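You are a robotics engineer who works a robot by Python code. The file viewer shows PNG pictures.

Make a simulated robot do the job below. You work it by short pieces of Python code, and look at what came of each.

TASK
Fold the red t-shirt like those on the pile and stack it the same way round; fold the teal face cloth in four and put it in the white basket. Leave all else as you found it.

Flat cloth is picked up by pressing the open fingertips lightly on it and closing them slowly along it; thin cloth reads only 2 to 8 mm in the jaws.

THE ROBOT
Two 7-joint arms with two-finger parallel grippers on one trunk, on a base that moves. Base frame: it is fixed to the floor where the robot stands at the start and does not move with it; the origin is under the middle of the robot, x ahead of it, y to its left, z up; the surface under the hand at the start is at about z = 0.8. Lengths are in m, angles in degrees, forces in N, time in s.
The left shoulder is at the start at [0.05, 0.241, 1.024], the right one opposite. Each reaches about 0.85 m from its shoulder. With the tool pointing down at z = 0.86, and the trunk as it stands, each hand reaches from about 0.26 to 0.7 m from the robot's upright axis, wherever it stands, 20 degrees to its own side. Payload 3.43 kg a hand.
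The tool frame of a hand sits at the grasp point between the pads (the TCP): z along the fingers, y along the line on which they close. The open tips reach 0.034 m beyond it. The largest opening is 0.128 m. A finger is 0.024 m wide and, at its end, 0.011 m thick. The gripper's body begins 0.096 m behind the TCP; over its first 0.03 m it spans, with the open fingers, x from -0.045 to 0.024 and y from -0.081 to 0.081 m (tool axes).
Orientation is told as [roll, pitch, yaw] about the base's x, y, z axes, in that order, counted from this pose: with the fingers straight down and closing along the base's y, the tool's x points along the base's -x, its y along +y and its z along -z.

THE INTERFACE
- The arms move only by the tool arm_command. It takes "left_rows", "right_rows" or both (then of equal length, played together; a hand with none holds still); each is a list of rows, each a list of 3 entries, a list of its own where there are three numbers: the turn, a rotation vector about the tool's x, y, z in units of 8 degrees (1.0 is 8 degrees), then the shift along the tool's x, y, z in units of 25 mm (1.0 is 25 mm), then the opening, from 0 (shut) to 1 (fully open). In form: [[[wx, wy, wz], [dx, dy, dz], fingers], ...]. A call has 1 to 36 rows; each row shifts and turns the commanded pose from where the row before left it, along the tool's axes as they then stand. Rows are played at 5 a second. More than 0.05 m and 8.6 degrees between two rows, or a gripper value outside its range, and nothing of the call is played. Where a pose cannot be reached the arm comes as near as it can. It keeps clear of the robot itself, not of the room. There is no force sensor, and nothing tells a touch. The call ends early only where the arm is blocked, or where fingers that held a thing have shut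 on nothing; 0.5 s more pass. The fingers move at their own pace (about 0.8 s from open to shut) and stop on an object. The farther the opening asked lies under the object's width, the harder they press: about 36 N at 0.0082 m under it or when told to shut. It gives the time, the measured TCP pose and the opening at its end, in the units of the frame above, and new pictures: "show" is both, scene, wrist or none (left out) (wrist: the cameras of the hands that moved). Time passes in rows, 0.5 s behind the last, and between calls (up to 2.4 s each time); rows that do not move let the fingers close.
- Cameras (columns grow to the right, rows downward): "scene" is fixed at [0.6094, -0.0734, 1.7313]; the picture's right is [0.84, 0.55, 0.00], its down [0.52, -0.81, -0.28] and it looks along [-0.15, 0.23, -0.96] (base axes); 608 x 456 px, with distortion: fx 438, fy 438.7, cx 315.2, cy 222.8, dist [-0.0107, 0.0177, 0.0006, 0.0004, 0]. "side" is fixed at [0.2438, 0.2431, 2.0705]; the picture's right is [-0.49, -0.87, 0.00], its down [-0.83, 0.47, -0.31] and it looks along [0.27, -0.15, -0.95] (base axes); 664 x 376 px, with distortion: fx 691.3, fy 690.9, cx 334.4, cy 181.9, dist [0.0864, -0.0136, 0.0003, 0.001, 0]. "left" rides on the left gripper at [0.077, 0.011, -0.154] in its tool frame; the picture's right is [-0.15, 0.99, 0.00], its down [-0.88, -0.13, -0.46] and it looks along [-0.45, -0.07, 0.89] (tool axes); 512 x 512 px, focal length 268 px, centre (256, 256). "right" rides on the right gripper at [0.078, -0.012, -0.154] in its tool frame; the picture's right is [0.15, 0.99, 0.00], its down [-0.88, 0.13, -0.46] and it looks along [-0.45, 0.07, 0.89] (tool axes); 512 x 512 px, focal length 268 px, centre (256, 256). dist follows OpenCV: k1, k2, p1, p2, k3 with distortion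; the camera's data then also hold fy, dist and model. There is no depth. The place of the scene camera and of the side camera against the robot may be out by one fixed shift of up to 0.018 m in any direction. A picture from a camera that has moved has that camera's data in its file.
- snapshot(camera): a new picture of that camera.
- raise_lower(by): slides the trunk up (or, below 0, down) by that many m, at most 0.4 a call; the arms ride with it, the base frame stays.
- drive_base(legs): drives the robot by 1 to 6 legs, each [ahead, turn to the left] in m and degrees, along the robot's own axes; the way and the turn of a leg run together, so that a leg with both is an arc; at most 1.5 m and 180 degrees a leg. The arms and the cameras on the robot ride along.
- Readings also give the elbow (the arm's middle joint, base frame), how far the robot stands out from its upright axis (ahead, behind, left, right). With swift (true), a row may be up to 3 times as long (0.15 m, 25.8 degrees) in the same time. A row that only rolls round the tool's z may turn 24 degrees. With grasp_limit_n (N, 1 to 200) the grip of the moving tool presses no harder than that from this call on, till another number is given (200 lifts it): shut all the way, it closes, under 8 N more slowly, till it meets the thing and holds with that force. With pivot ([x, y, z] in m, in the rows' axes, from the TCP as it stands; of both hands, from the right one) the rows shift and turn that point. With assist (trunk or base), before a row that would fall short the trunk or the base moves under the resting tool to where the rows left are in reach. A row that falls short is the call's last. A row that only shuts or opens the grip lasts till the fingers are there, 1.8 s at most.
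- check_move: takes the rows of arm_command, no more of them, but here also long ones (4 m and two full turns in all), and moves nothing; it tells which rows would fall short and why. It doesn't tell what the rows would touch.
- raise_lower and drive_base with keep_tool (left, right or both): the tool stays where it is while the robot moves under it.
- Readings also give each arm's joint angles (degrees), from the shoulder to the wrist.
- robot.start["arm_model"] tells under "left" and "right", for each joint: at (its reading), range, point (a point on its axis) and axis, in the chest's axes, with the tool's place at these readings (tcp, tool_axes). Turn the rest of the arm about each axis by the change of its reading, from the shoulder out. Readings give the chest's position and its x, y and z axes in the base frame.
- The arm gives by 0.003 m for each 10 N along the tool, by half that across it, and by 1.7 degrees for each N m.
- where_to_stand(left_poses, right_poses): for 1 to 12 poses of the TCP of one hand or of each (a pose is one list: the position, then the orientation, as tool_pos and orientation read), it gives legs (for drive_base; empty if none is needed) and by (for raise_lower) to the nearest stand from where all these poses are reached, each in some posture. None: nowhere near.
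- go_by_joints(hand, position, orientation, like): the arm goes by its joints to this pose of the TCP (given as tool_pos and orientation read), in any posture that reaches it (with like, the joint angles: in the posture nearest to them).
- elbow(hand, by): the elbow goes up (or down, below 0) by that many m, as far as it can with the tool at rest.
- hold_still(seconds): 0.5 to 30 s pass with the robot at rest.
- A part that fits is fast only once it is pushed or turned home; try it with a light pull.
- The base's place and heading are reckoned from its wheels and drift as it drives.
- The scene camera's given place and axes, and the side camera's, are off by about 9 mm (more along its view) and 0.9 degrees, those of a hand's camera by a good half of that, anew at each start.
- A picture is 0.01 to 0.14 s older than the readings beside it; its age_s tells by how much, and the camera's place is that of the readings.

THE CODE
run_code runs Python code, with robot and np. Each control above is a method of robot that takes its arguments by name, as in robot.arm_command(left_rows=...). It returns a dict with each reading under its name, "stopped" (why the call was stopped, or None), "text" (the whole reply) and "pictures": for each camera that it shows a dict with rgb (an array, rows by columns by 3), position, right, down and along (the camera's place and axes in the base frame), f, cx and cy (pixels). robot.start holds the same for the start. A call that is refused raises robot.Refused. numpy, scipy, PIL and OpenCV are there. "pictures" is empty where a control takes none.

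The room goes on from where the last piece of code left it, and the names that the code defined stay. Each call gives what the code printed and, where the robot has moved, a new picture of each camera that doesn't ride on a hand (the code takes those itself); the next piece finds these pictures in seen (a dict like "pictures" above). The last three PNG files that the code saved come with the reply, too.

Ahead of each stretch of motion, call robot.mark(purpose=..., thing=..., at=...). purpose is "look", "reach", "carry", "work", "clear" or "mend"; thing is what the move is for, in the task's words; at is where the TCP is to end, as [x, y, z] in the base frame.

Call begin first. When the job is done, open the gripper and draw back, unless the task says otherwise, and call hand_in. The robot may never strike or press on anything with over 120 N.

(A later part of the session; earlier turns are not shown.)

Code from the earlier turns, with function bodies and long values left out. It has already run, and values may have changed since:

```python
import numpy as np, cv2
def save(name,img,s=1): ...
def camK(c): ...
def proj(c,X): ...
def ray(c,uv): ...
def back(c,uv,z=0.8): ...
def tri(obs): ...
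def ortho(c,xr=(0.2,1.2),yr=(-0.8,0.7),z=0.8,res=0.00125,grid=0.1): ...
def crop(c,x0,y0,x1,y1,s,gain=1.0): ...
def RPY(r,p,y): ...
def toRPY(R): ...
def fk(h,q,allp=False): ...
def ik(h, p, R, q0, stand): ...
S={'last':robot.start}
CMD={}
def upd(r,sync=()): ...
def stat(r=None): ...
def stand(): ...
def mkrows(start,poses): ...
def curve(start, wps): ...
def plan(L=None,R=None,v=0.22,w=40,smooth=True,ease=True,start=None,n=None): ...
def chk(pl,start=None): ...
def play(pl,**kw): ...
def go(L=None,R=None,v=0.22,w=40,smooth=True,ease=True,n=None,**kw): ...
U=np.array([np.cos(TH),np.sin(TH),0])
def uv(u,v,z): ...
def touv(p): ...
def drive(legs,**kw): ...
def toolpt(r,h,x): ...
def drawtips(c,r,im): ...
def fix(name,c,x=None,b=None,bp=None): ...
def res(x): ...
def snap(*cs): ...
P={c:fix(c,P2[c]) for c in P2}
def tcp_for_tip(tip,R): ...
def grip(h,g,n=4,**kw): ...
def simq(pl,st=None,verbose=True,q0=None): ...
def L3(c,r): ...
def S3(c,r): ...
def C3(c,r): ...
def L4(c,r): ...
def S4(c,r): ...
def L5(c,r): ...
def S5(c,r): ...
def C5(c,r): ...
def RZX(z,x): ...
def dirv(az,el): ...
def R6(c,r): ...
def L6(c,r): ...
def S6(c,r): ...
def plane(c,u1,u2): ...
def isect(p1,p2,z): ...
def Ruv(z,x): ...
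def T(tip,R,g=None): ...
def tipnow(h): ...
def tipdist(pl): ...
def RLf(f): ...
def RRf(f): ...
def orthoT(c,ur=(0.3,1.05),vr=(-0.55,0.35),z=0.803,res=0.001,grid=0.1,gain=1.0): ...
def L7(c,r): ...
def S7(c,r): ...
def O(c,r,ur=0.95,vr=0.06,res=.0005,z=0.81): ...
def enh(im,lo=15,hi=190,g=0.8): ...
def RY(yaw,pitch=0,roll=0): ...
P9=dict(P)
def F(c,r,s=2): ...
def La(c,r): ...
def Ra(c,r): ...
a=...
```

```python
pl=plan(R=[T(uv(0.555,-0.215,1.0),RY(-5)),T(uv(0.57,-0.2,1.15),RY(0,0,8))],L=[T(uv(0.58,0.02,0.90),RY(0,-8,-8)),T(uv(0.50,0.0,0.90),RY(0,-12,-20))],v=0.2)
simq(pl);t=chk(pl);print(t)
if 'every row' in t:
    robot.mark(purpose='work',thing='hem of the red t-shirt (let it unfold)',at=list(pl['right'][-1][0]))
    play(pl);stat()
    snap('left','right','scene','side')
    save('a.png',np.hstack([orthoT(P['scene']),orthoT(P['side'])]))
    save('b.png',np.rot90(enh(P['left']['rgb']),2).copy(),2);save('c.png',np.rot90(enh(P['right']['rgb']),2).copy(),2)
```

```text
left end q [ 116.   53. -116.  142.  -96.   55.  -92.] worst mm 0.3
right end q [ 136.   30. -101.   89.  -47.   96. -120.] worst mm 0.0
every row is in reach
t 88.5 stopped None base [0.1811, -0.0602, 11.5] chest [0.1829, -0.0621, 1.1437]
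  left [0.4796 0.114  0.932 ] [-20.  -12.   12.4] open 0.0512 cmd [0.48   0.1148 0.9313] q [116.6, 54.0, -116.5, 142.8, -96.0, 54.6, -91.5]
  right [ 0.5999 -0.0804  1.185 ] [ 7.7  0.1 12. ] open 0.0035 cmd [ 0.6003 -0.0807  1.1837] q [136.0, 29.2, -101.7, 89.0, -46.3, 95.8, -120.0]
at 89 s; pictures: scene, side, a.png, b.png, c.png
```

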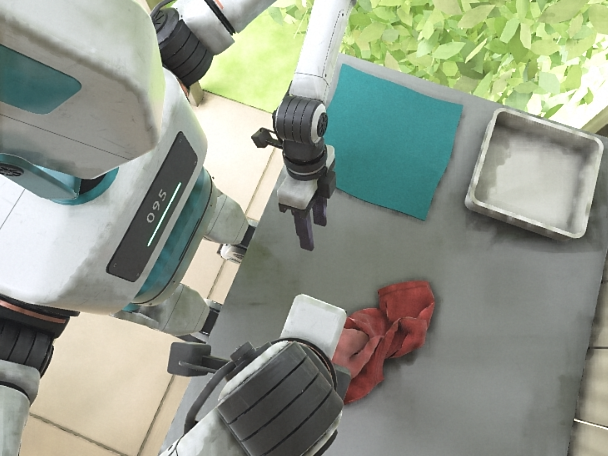

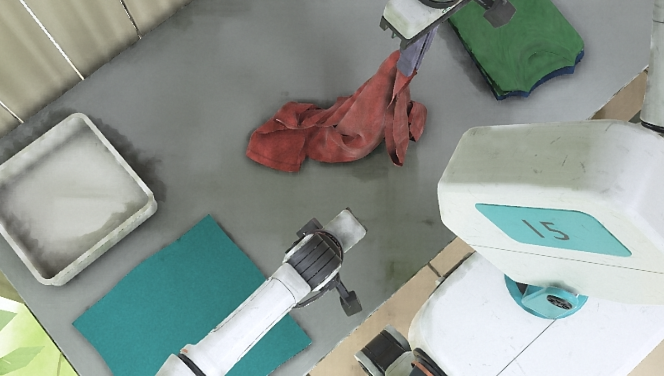

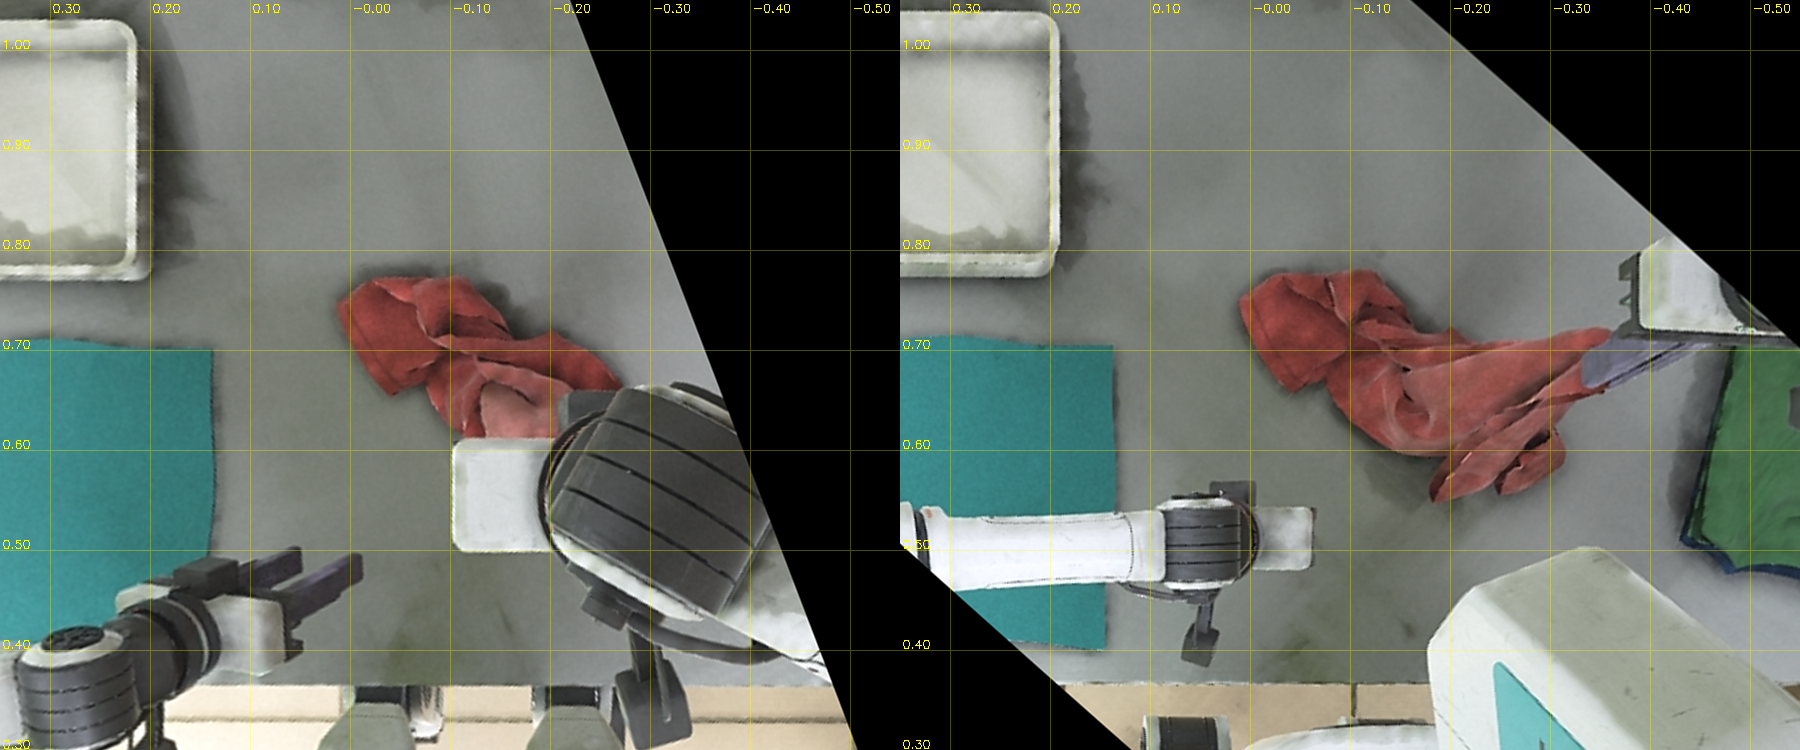

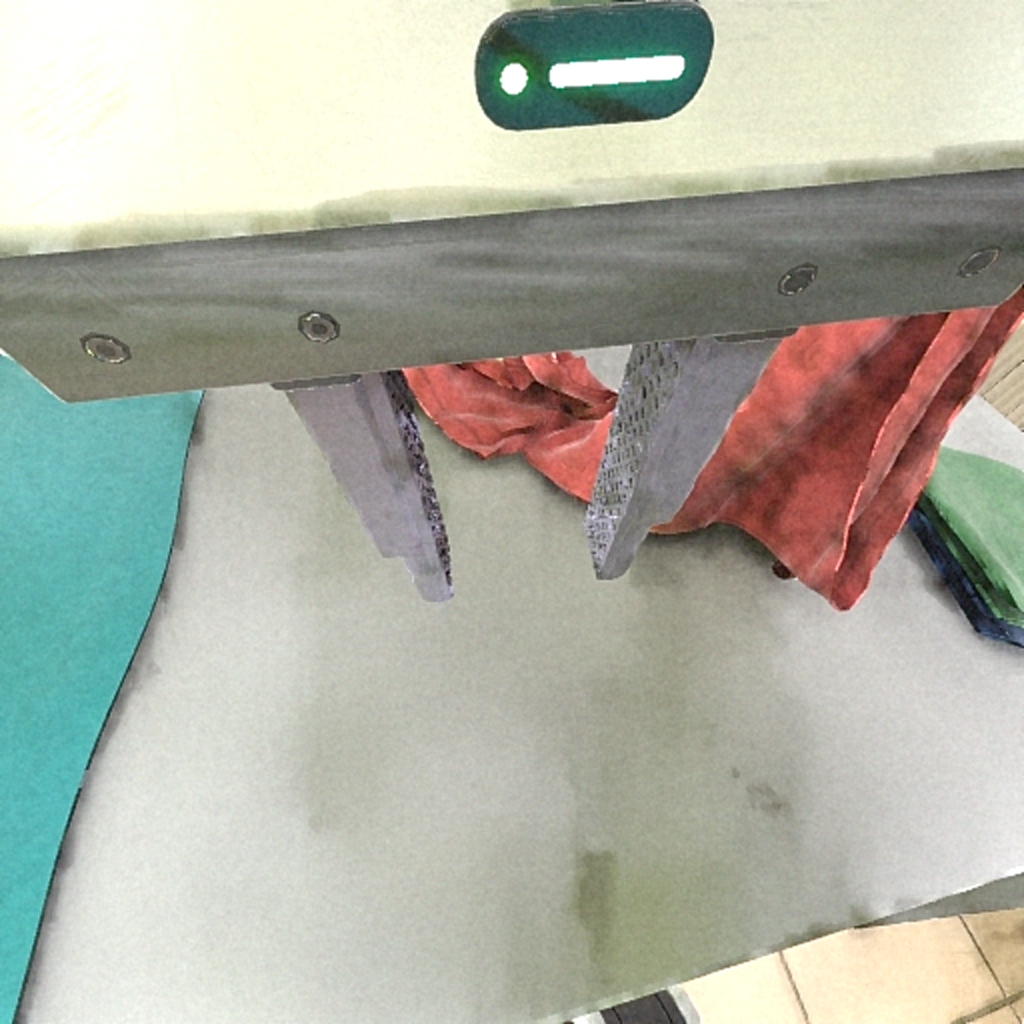

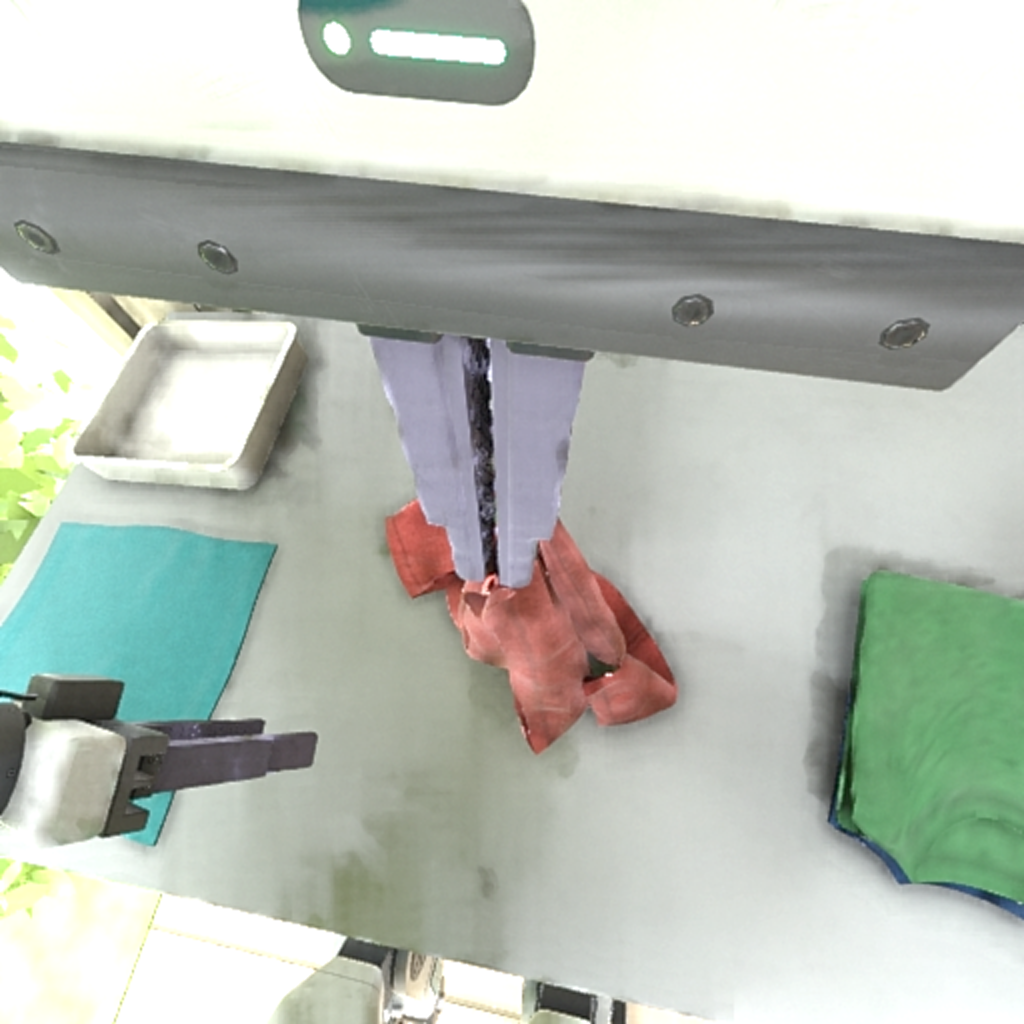

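```python
snap('left','right','side');P11=dict(P)
save('a.png',np.rot90(enh(crop(P['left'],0,180,220,380,5)),2).copy())
save('b.png',np.rot90(enh(crop(P['right'],160,120,330,270,7),30,230,1),2).copy())
save('c.png',crop(P['side'],320,40,440,180,7,1.3))
```

```text
at 92 s; pictures: a.png, b.png, c.png
```

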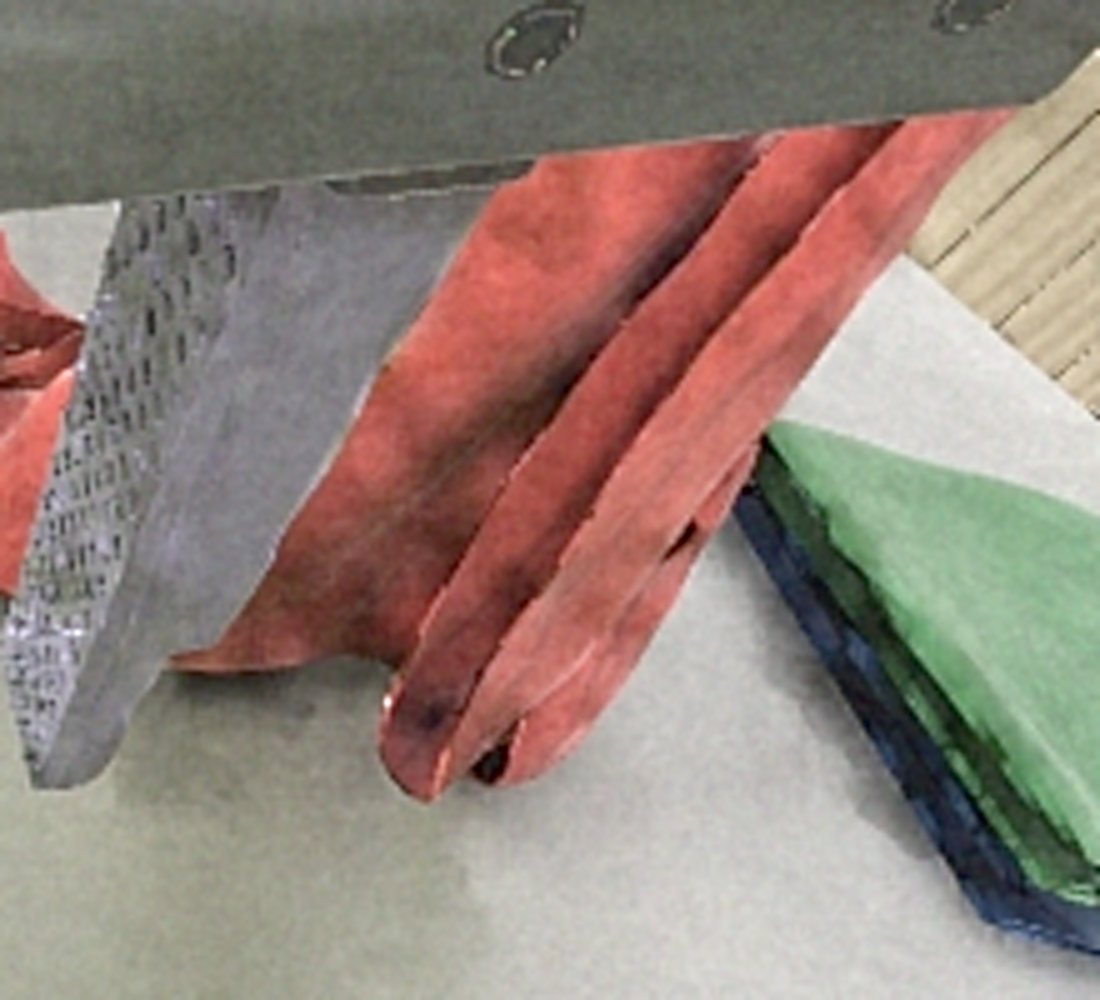

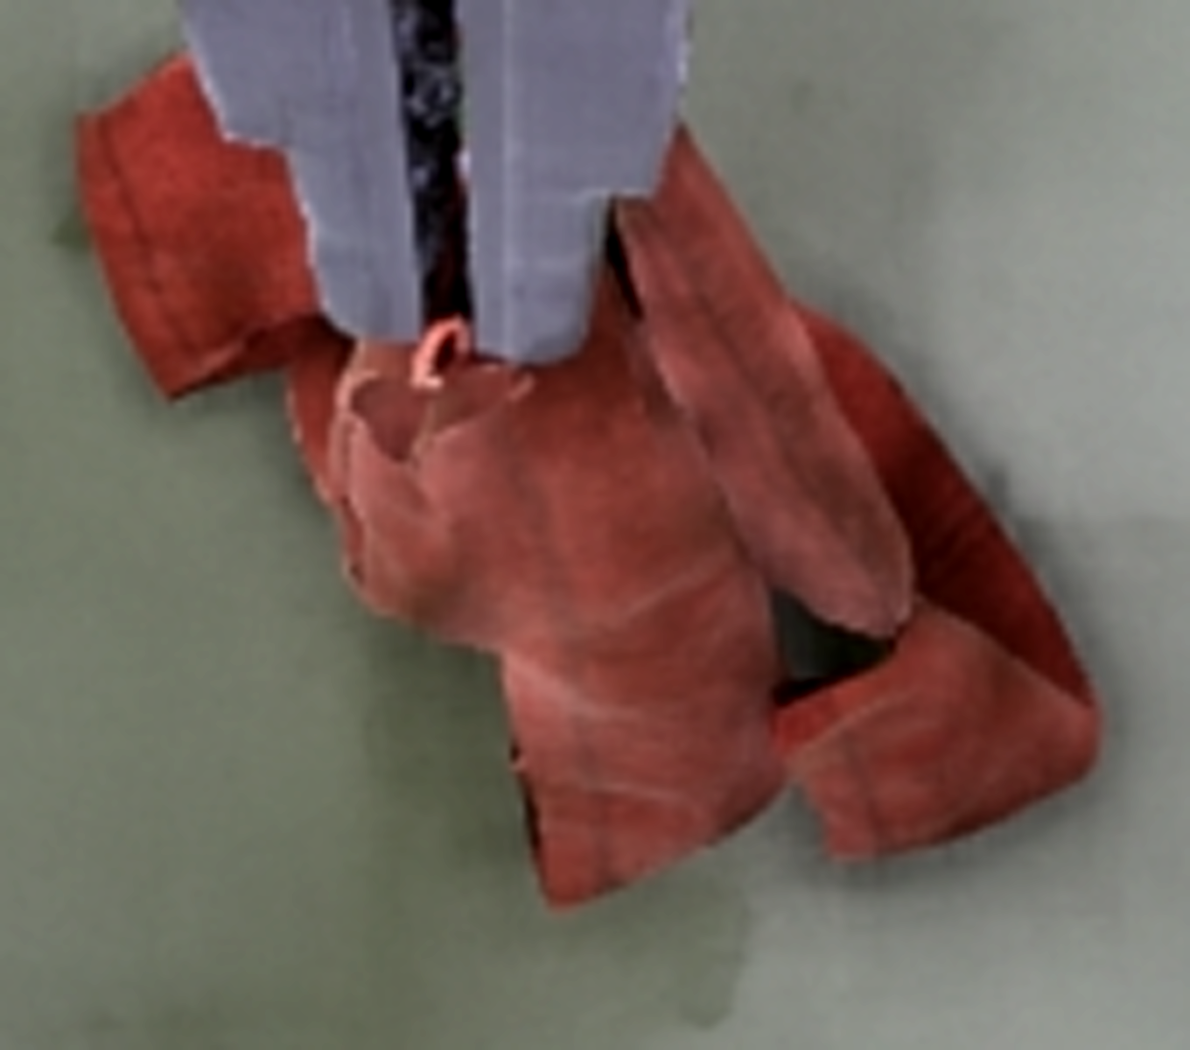

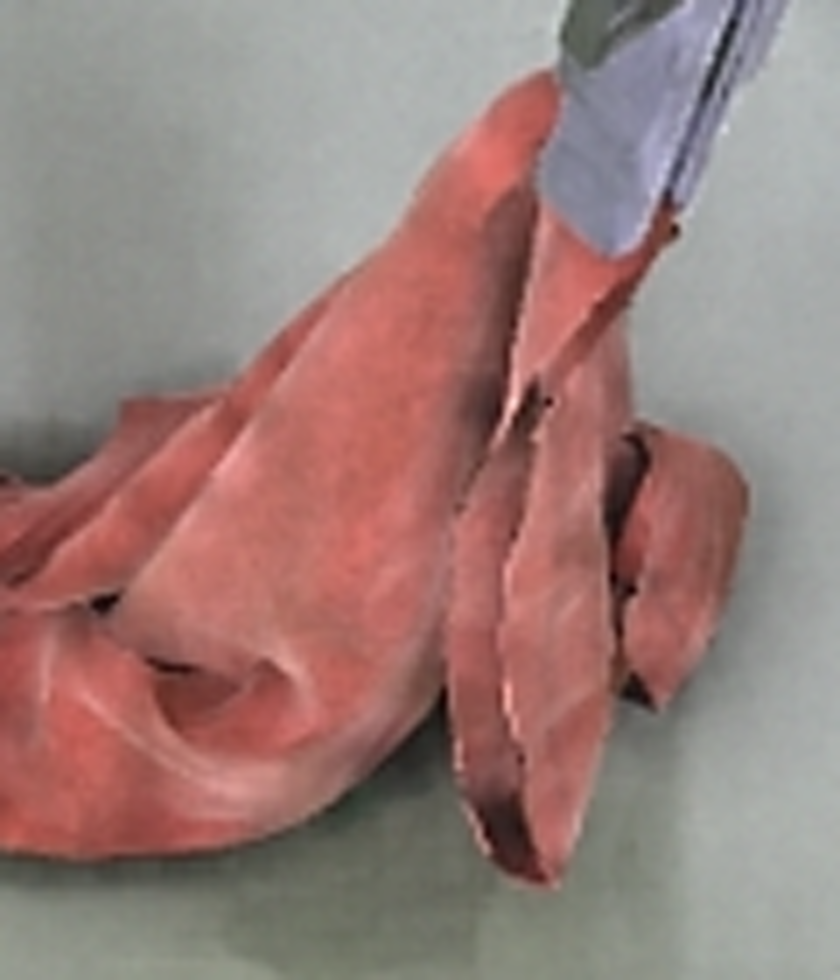

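```python
def Lb(c,r): return ((1099-c)/5,180+(999-r)/5)
def Rb_(c,r): return (160+(1189-c)/7,120+(1049-r)/7)
def Sb(c,r): return (320+c/7,40+r/7)
X,e=tri([(P['left'],Lb(430,800)),(P['right'],Rb_(555,908)),(P['side'],Sb(550,885))]);print('corner',np.round(touv(X),4),np.round(e,4));CL=X
def near_on(c1,u1,c2,poly):
    best=None
    for a,b in zip(poly[:-1],poly[1:]):
        for t in np.linspace(0,1,30):
            X,e=tri([(c1,u1),(c2,np.array(a)*(1-t)+np.array(b)*t)])
            if best is None or e[0]<best[1]: best=(X,e[0])
    return np.round(touv(best[0]),4),round(best[1],4)
near=[Lb(*p) for p in ((430,800),(445,745),(490,660),(560,555),(650,420),(800,240),(905,120))]
far=[Lb(*p) for p in ((430,800),(382,750),(385,700),(425,620),(500,490),(625,320),(770,140))]
for p in ((535,820),(518,745),(502,650),(515,540)): print('near hem',near_on(P['side'],Sb(*p),P['left'],near))
for p in ((485,850),(460,780),(445,650),(455,520)): print('far hem',near_on(P['side'],Sb(*p),P['left'],far))
sd=[Rb_(*p) for p in ((555,908),(620,888),(720,842),(785,780))]
for p in ((575,830),(595,770),(610,700)): print('side',near_on(P['side'],Sb(*p),P['right'],sd))
print('cuff',touv(tri([(P['right'],Rb_(835,858)),(P['side'],Sb(655,710))])[0]))
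print(touv(tipnow('right')))
```

```text
corner [ 0.5279 -0.1808  0.8397] [0.0018 0.0004 0.0018]
near hem (array([ 0.5399, -0.1817,  0.8677]), 0.0)
near hem (array([ 0.5485, -0.1794,  0.9097]), 0.0001)
near hem (array([ 0.5525, -0.1703,  0.982 ]), 0.0)
near hem (array([ 0.5658, -0.1866,  0.9988]), 0.0011)
far hem (array([ 0.5463, -0.1718,  0.8491]), 0.0)
far hem (array([ 0.5565, -0.1687,  0.8876]), 0.0001)
far hem (array([ 0.5664, -0.1665,  0.9622]), 0.0)
far hem (array([ 0.5829, -0.1846,  0.9842]), 0.0011)
side (array([ 0.54  , -0.2014,  0.823 ]), 0.0)
side (array([ 0.5483, -0.2163,  0.8259]), 0.0)
side (array([ 0.556 , -0.2265,  0.8455]), 0.0001)
cuff [ 0.55231422 -0.24618142  0.80948629]
[ 0.57 -0.2   1.15]
at 92 s; pictures: none, as the robot has not moved
```

```python
Rl=RZX(dirv(-65+12.1,-20),(0,0,1))
tipL=uv(0.548,-0.199,0.856)
pl=plan(L=[T(tipL-Rl[:,2]*0.075,Rl,0.5)],v=0.2,w=42)
simq(pl);t=chk(pl);print(t,len(pl['left']))
if 'every row' in t:
    robot.mark(purpose='reach',thing='left hem corner of the red t-shirt',at=list(tcp_for_tip(tipL,Rl)))
    play(pl);stat()
    snap('left','right','side')
    im=enh(cv2.resize(P['left']['rgb'],None,fx=2,fy=2,interpolation=cv2.INTER_CUBIC))
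    for s in (-1,1):
        q=proj(P['left'],np.array([tipL+Rl[:,1]*s*0.032+Rl[:,0]*x for x in(-.012,.012)]))*2
        cv2.polylines(im,[np.int32(q)],False,(255,255,0),1)
    save('b.png',im);save('c.png',np.rot90(enh(crop(P['right'],160,100,360,270,6),30,230,1),2).copy())
```

```text
left end q [  29.   54.  -69.  137. -159.   25.   26.] worst mm 0.0
every row is in reach 16
t 96.1 stopped None base [0.1811, -0.0602, 11.5] chest [0.1828, -0.0621, 1.1436]
  left [0.5147 0.0013 0.8936] [ -0.2  70.  127.2] open 0.0621 cmd [0.5158 0.002  0.8933] q [23.5, 53.2, -63.2, 137.5, -155.4, 26.3, 20.1]
  right [ 0.6    -0.0801  1.1847] [ 7.6  0.  12. ] open 0.0035 cmd [ 0.6003 -0.0807  1.1837] q [135.9, 29.1, -101.7, 89.0, -46.4, 95.7, -120.0]
at 96 s; pictures: scene, side, b.png, c.png
```

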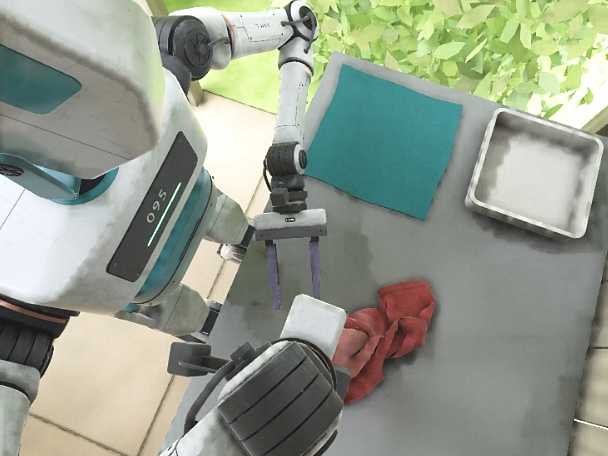

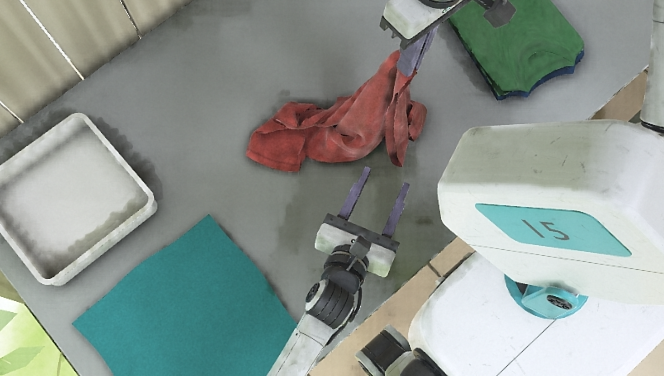

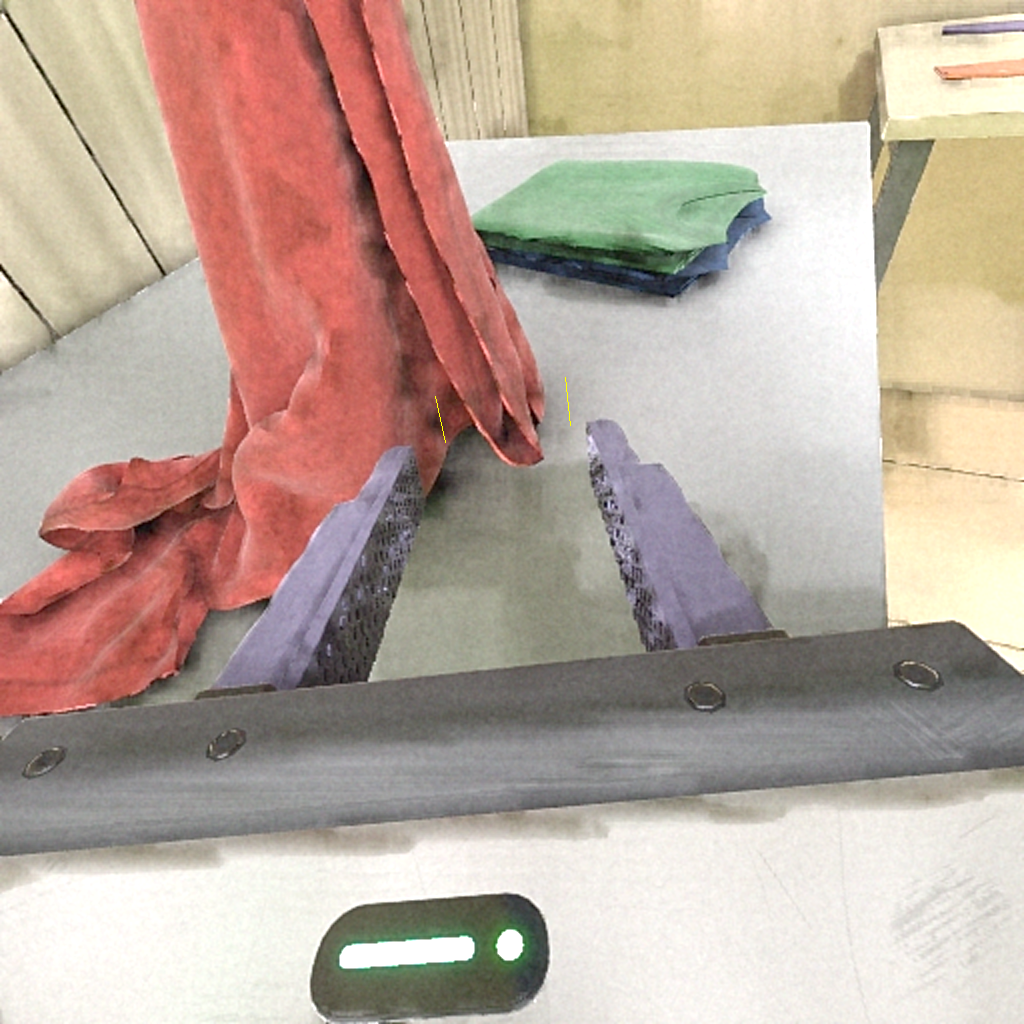

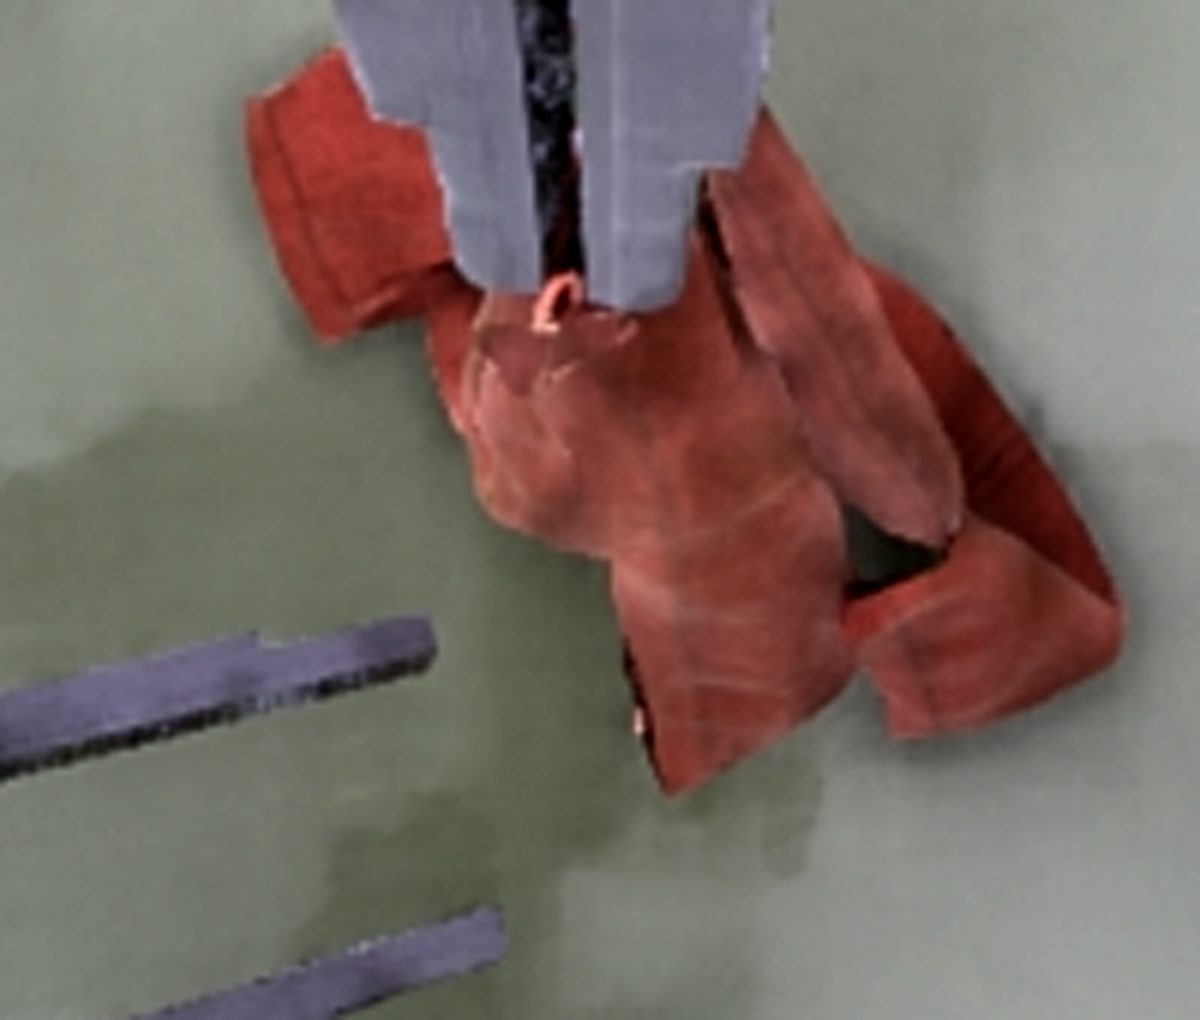

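```python
tipL2=tipL-U*0.003+[0,0,-0.002]
go(L=[T(tipL2,Rl,0.42)],v=0.1)
robot.mark(purpose='work',thing='left hem corner of the red t-shirt',at=list(CMD['left'][0]))
snap('left');a=enh(crop(P['left'],150,120,370,320,4))
grip('left',0.0,1);stat()
snap('left','right');save('a.png',np.hstack([a,enh(crop(P['left'],150,120,370,320,4))]))
save('c.png',np.rot90(enh(crop(P['right'],160,100,360,270,6),30,230,1),2).copy())
```

```text
t 99.4 stopped None base [0.1811, -0.0602, 11.5] chest [0.1828, -0.0621, 1.1439]
  left [ 0.5554 -0.0551  0.8657] [-1.000e-01  7.010e+01  1.271e+02] open 0.0026 cmd [ 0.5553 -0.0549  0.8656] q [18.4, 34.2, -58.0, 125.6, -150.7, 33.0, 5.3]
  right [ 0.6    -0.0802  1.1847] [ 7.6  0.1 12. ] open 0.0035 cmd [ 0.6003 -0.0807  1.1837] q [135.9, 29.2, -101.7, 89.0, -46.4, 95.7, -120.0]
at 100 s; pictures: scene, side, a.png, c.png
```

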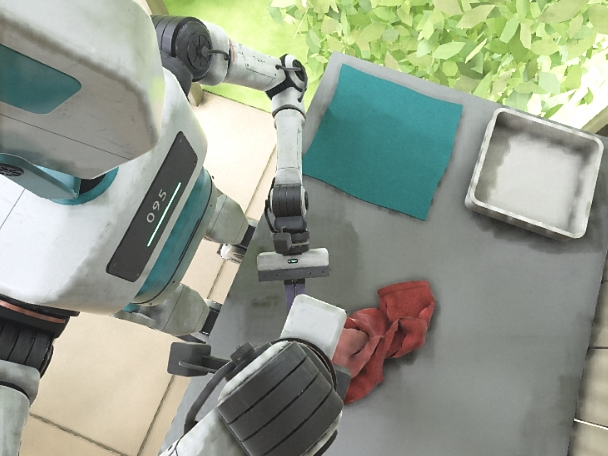

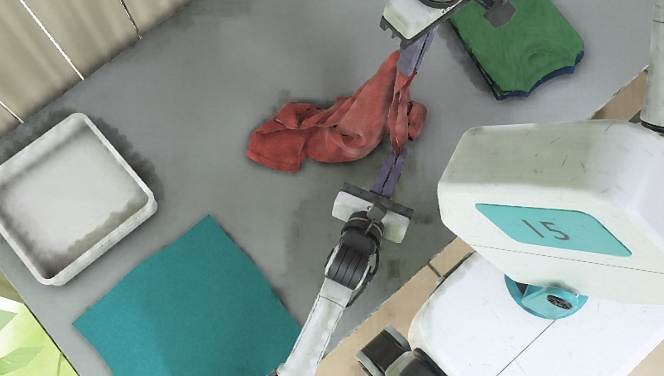

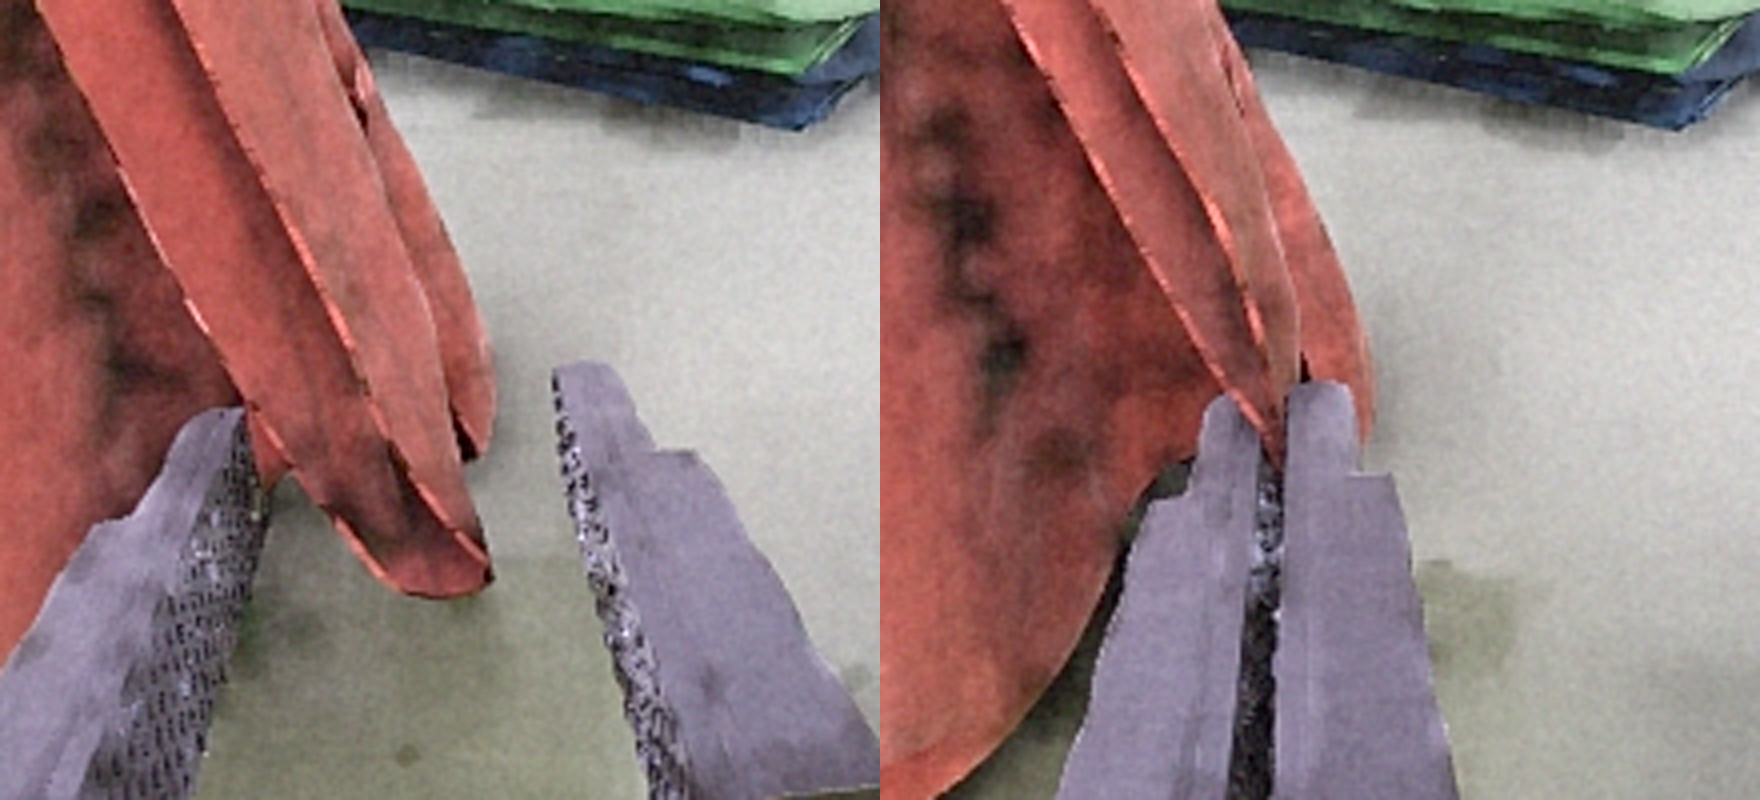

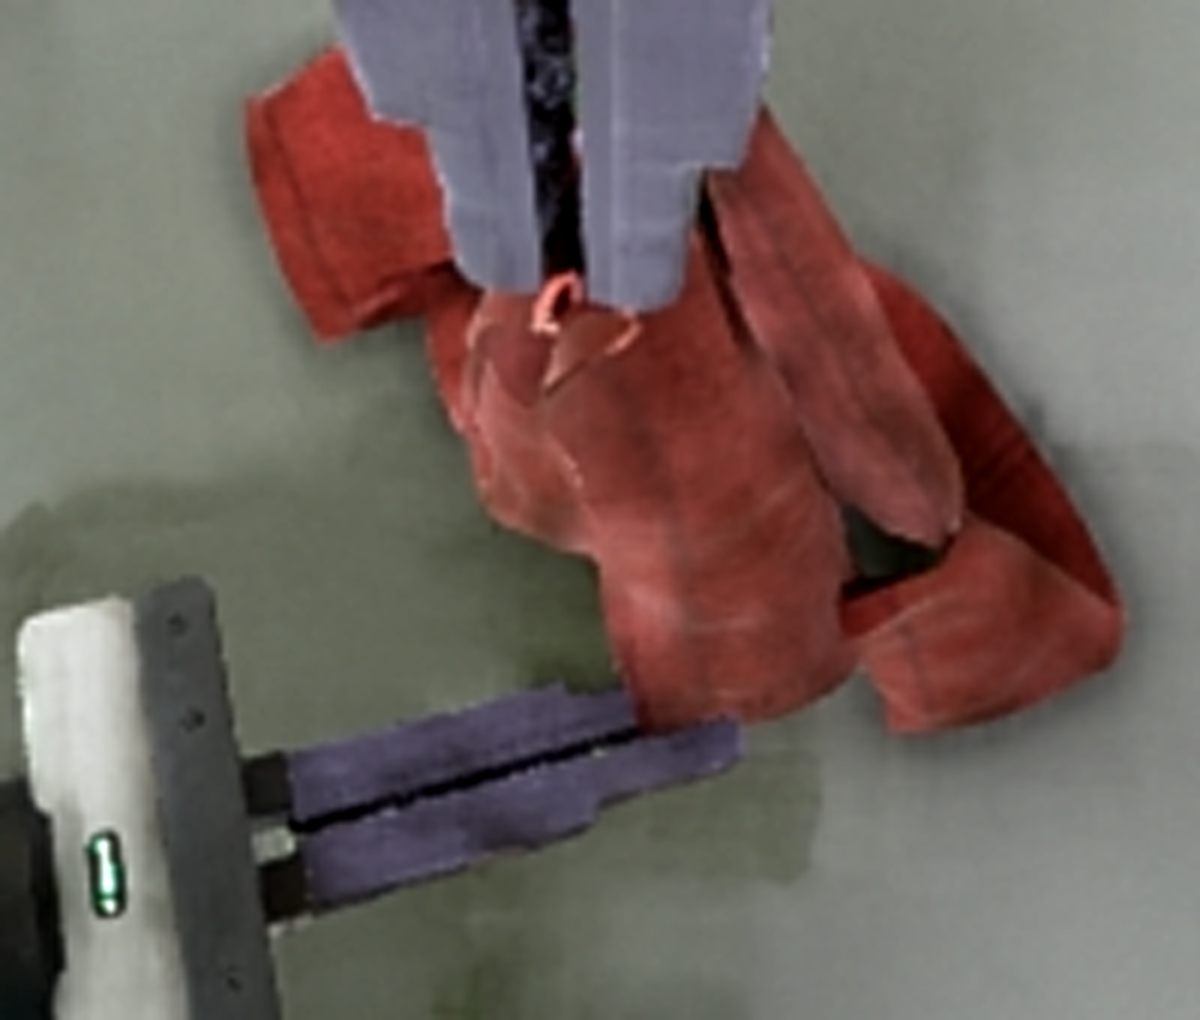

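```python
def tiltuv(f,s): # tool z leaning forward f and to the left s (degrees)
    z=np.array([np.tan(np.radians(f)),np.tan(np.radians(s))/np.cos(np.radians(f)),-1]);return z
def RLh(f,s=-15): return Ruv(tiltuv(f,s),(0,-1,0))
def RRh(f,s=0): return Ruv(tiltuv(f,s),(-1,0,-0.01-np.tan(np.radians(f))))
vc=-0.115
wL=[T(uv(0.575,-0.07,0.97),Ruv((0.35,-0.75,-0.6),(0,-0.6,0.8))),T(uv(0.70,0.02,1.2),RLh(30,-25)),T(uv(0.90,vc+0.143,1.32),RLh(52,-12))]
wR=[T(uv(0.59,-0.22,1.2),RRh(5,5)),T(uv(0.71,-0.245,1.28),RRh(28,3)),T(uv(0.90,vc-0.143,1.32),RRh(52,0))]
pl=plan(L=wL,R=wR,v=0.22);print(tipdist(pl));Q=simq(pl);t=chk(pl);print(t)
```

```text
[0.291 0.283 0.278 0.276 0.274 0.271 0.268 0.266 0.267 0.27  0.275 0.281
 0.285 0.287 0.288 0.287 0.286]
left end q [ 116.   12.  -60.   40. -114.   80.  -68.] worst mm 0.0
right end q [ 131.    9. -107.   37.  -81.   70. -153.] worst mm 0.0
every row is in reach
at 100 s; pictures: scene, side
```

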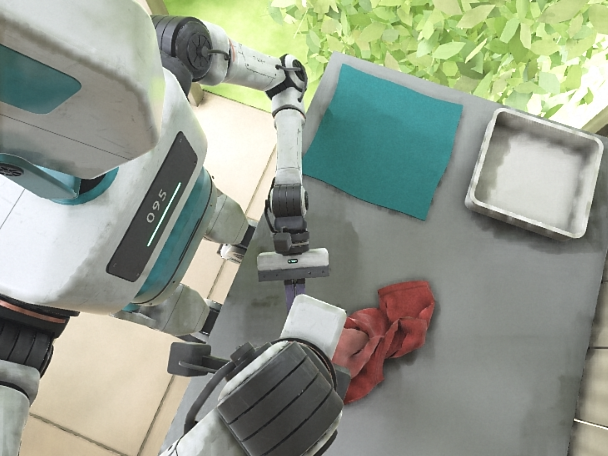

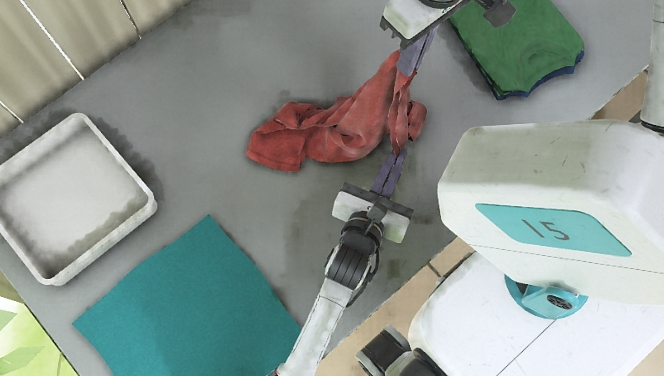

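```python
robot.mark(purpose='work',thing='red t-shirt (hang it by the hem)',at=list(pl['right'][-1][0]))
play(pl);stat()
snap('left','right','scene','side')
save('a.png',np.rot90(P['left']['rgb'],1).copy(),2);save('b.png',np.rot90(P['right']['rgb'],2).copy(),2)
```

```text
t 103.5 stopped None base [0.1811, -0.0602, 11.5] chest [0.1828, -0.0621, 1.144]
  left [0.8448 0.2193 1.3415] [-52.5   7.2  92.9] open 0.0026 cmd [0.847  0.2175 1.3405] q [115.7, 13.1, -60.3, 42.0, -113.5, 81.0, -67.2]
  right [ 0.9081 -0.069   1.3414] [ -0.6 -52.1  12.6] open 0.0035 cmd [ 0.9079 -0.0692  1.3409] q [130.6, 8.7, -105.3, 36.8, -82.8, 70.6, -152.4]
at 104 s; pictures: scene, side, a.png, b.png
```

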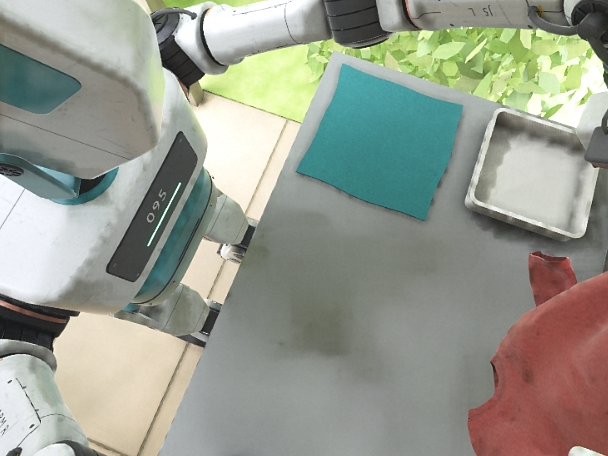

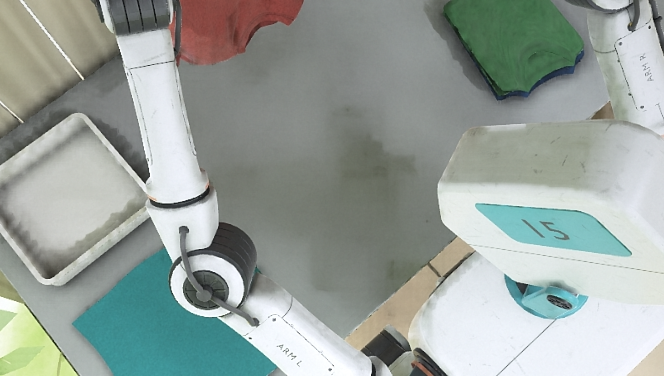

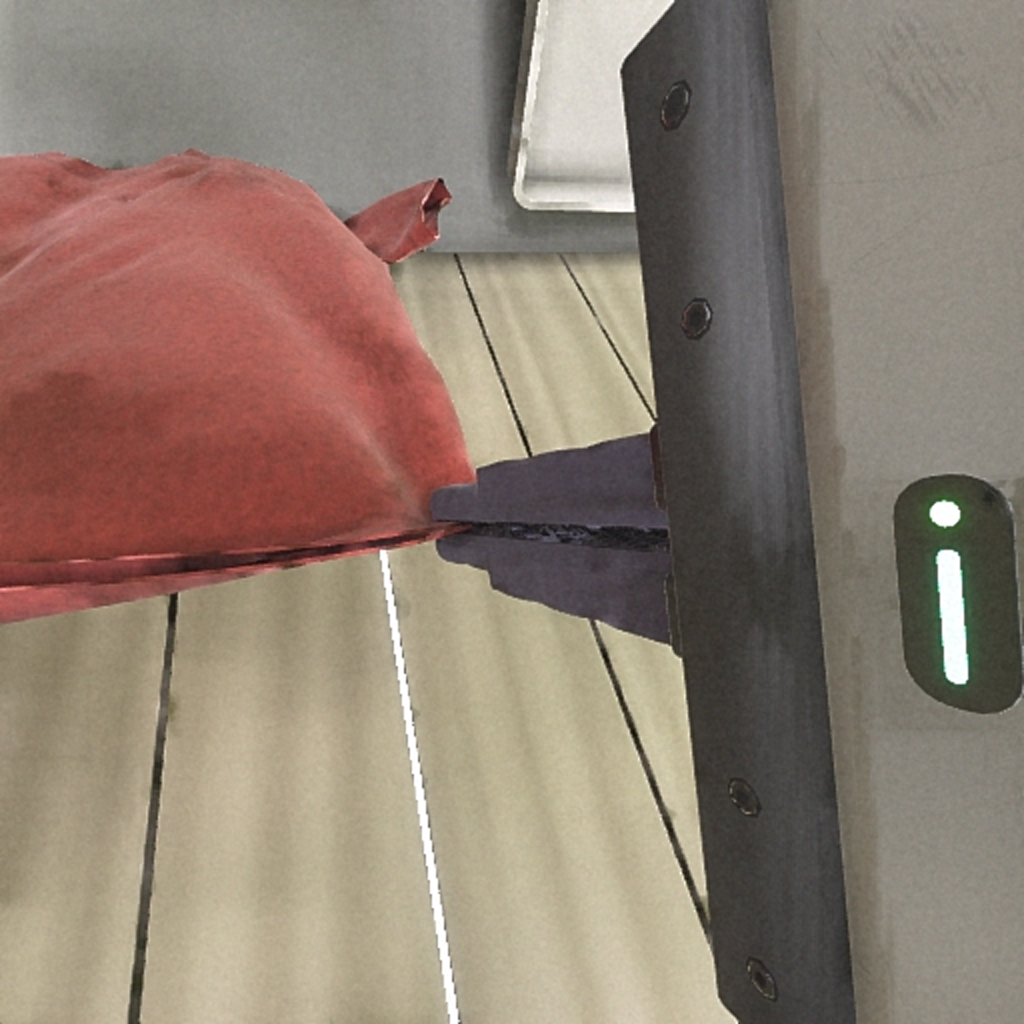

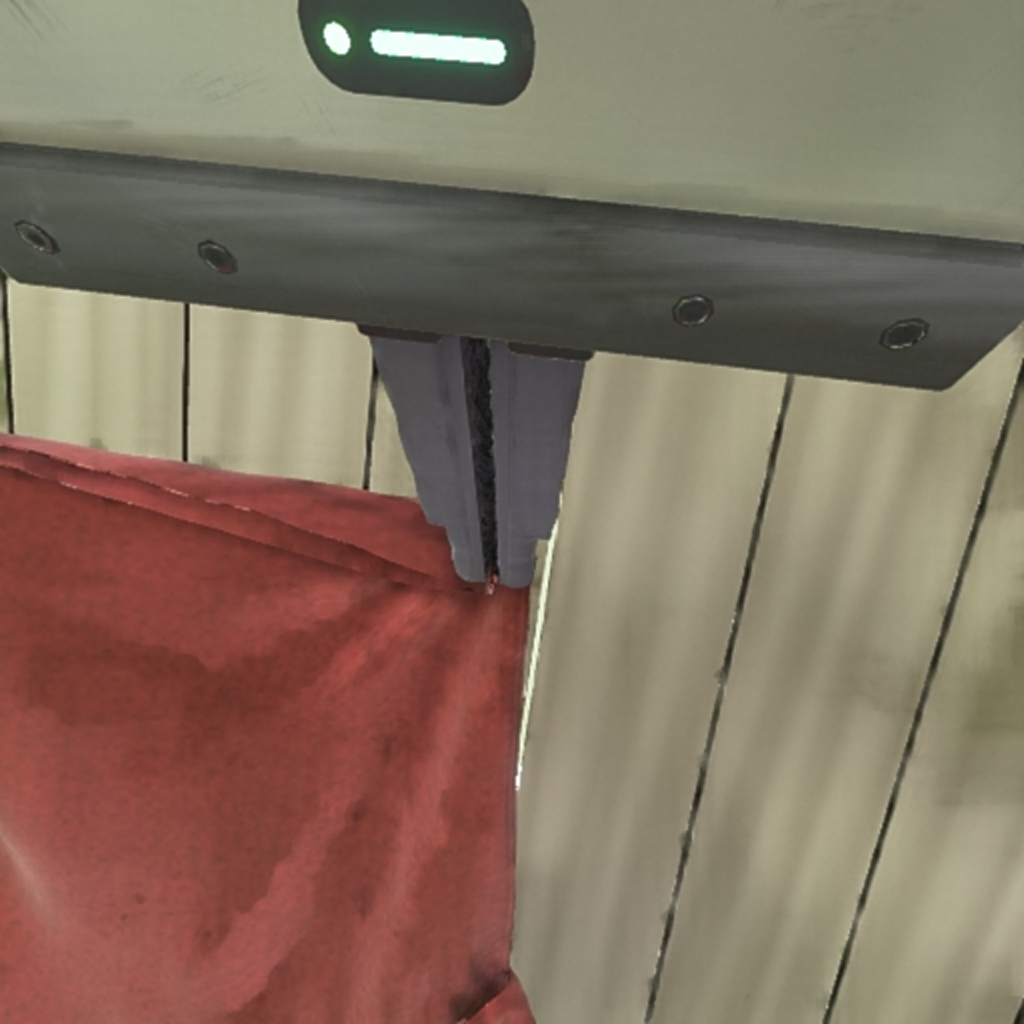

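```python
snap('scene','side');P12=dict(P)
save('a.png',enh(crop(P['scene'],450,230,608,456,5)))
save('b.png',enh(crop(P['side'],160,0,320,80,7)))
print(touv(tri([(P['scene'],(490,362)),(P['side'],(243,52))])[0]),touv(tri([(P['scene'],(470,410)),(P['side'],(287,25))])[0]))
```

```text
[ 0.88022301 -0.1044155   0.88485926] [ 0.85862991 -0.19542853  0.90803003]
at 107 s; pictures: a.png, b.png
```

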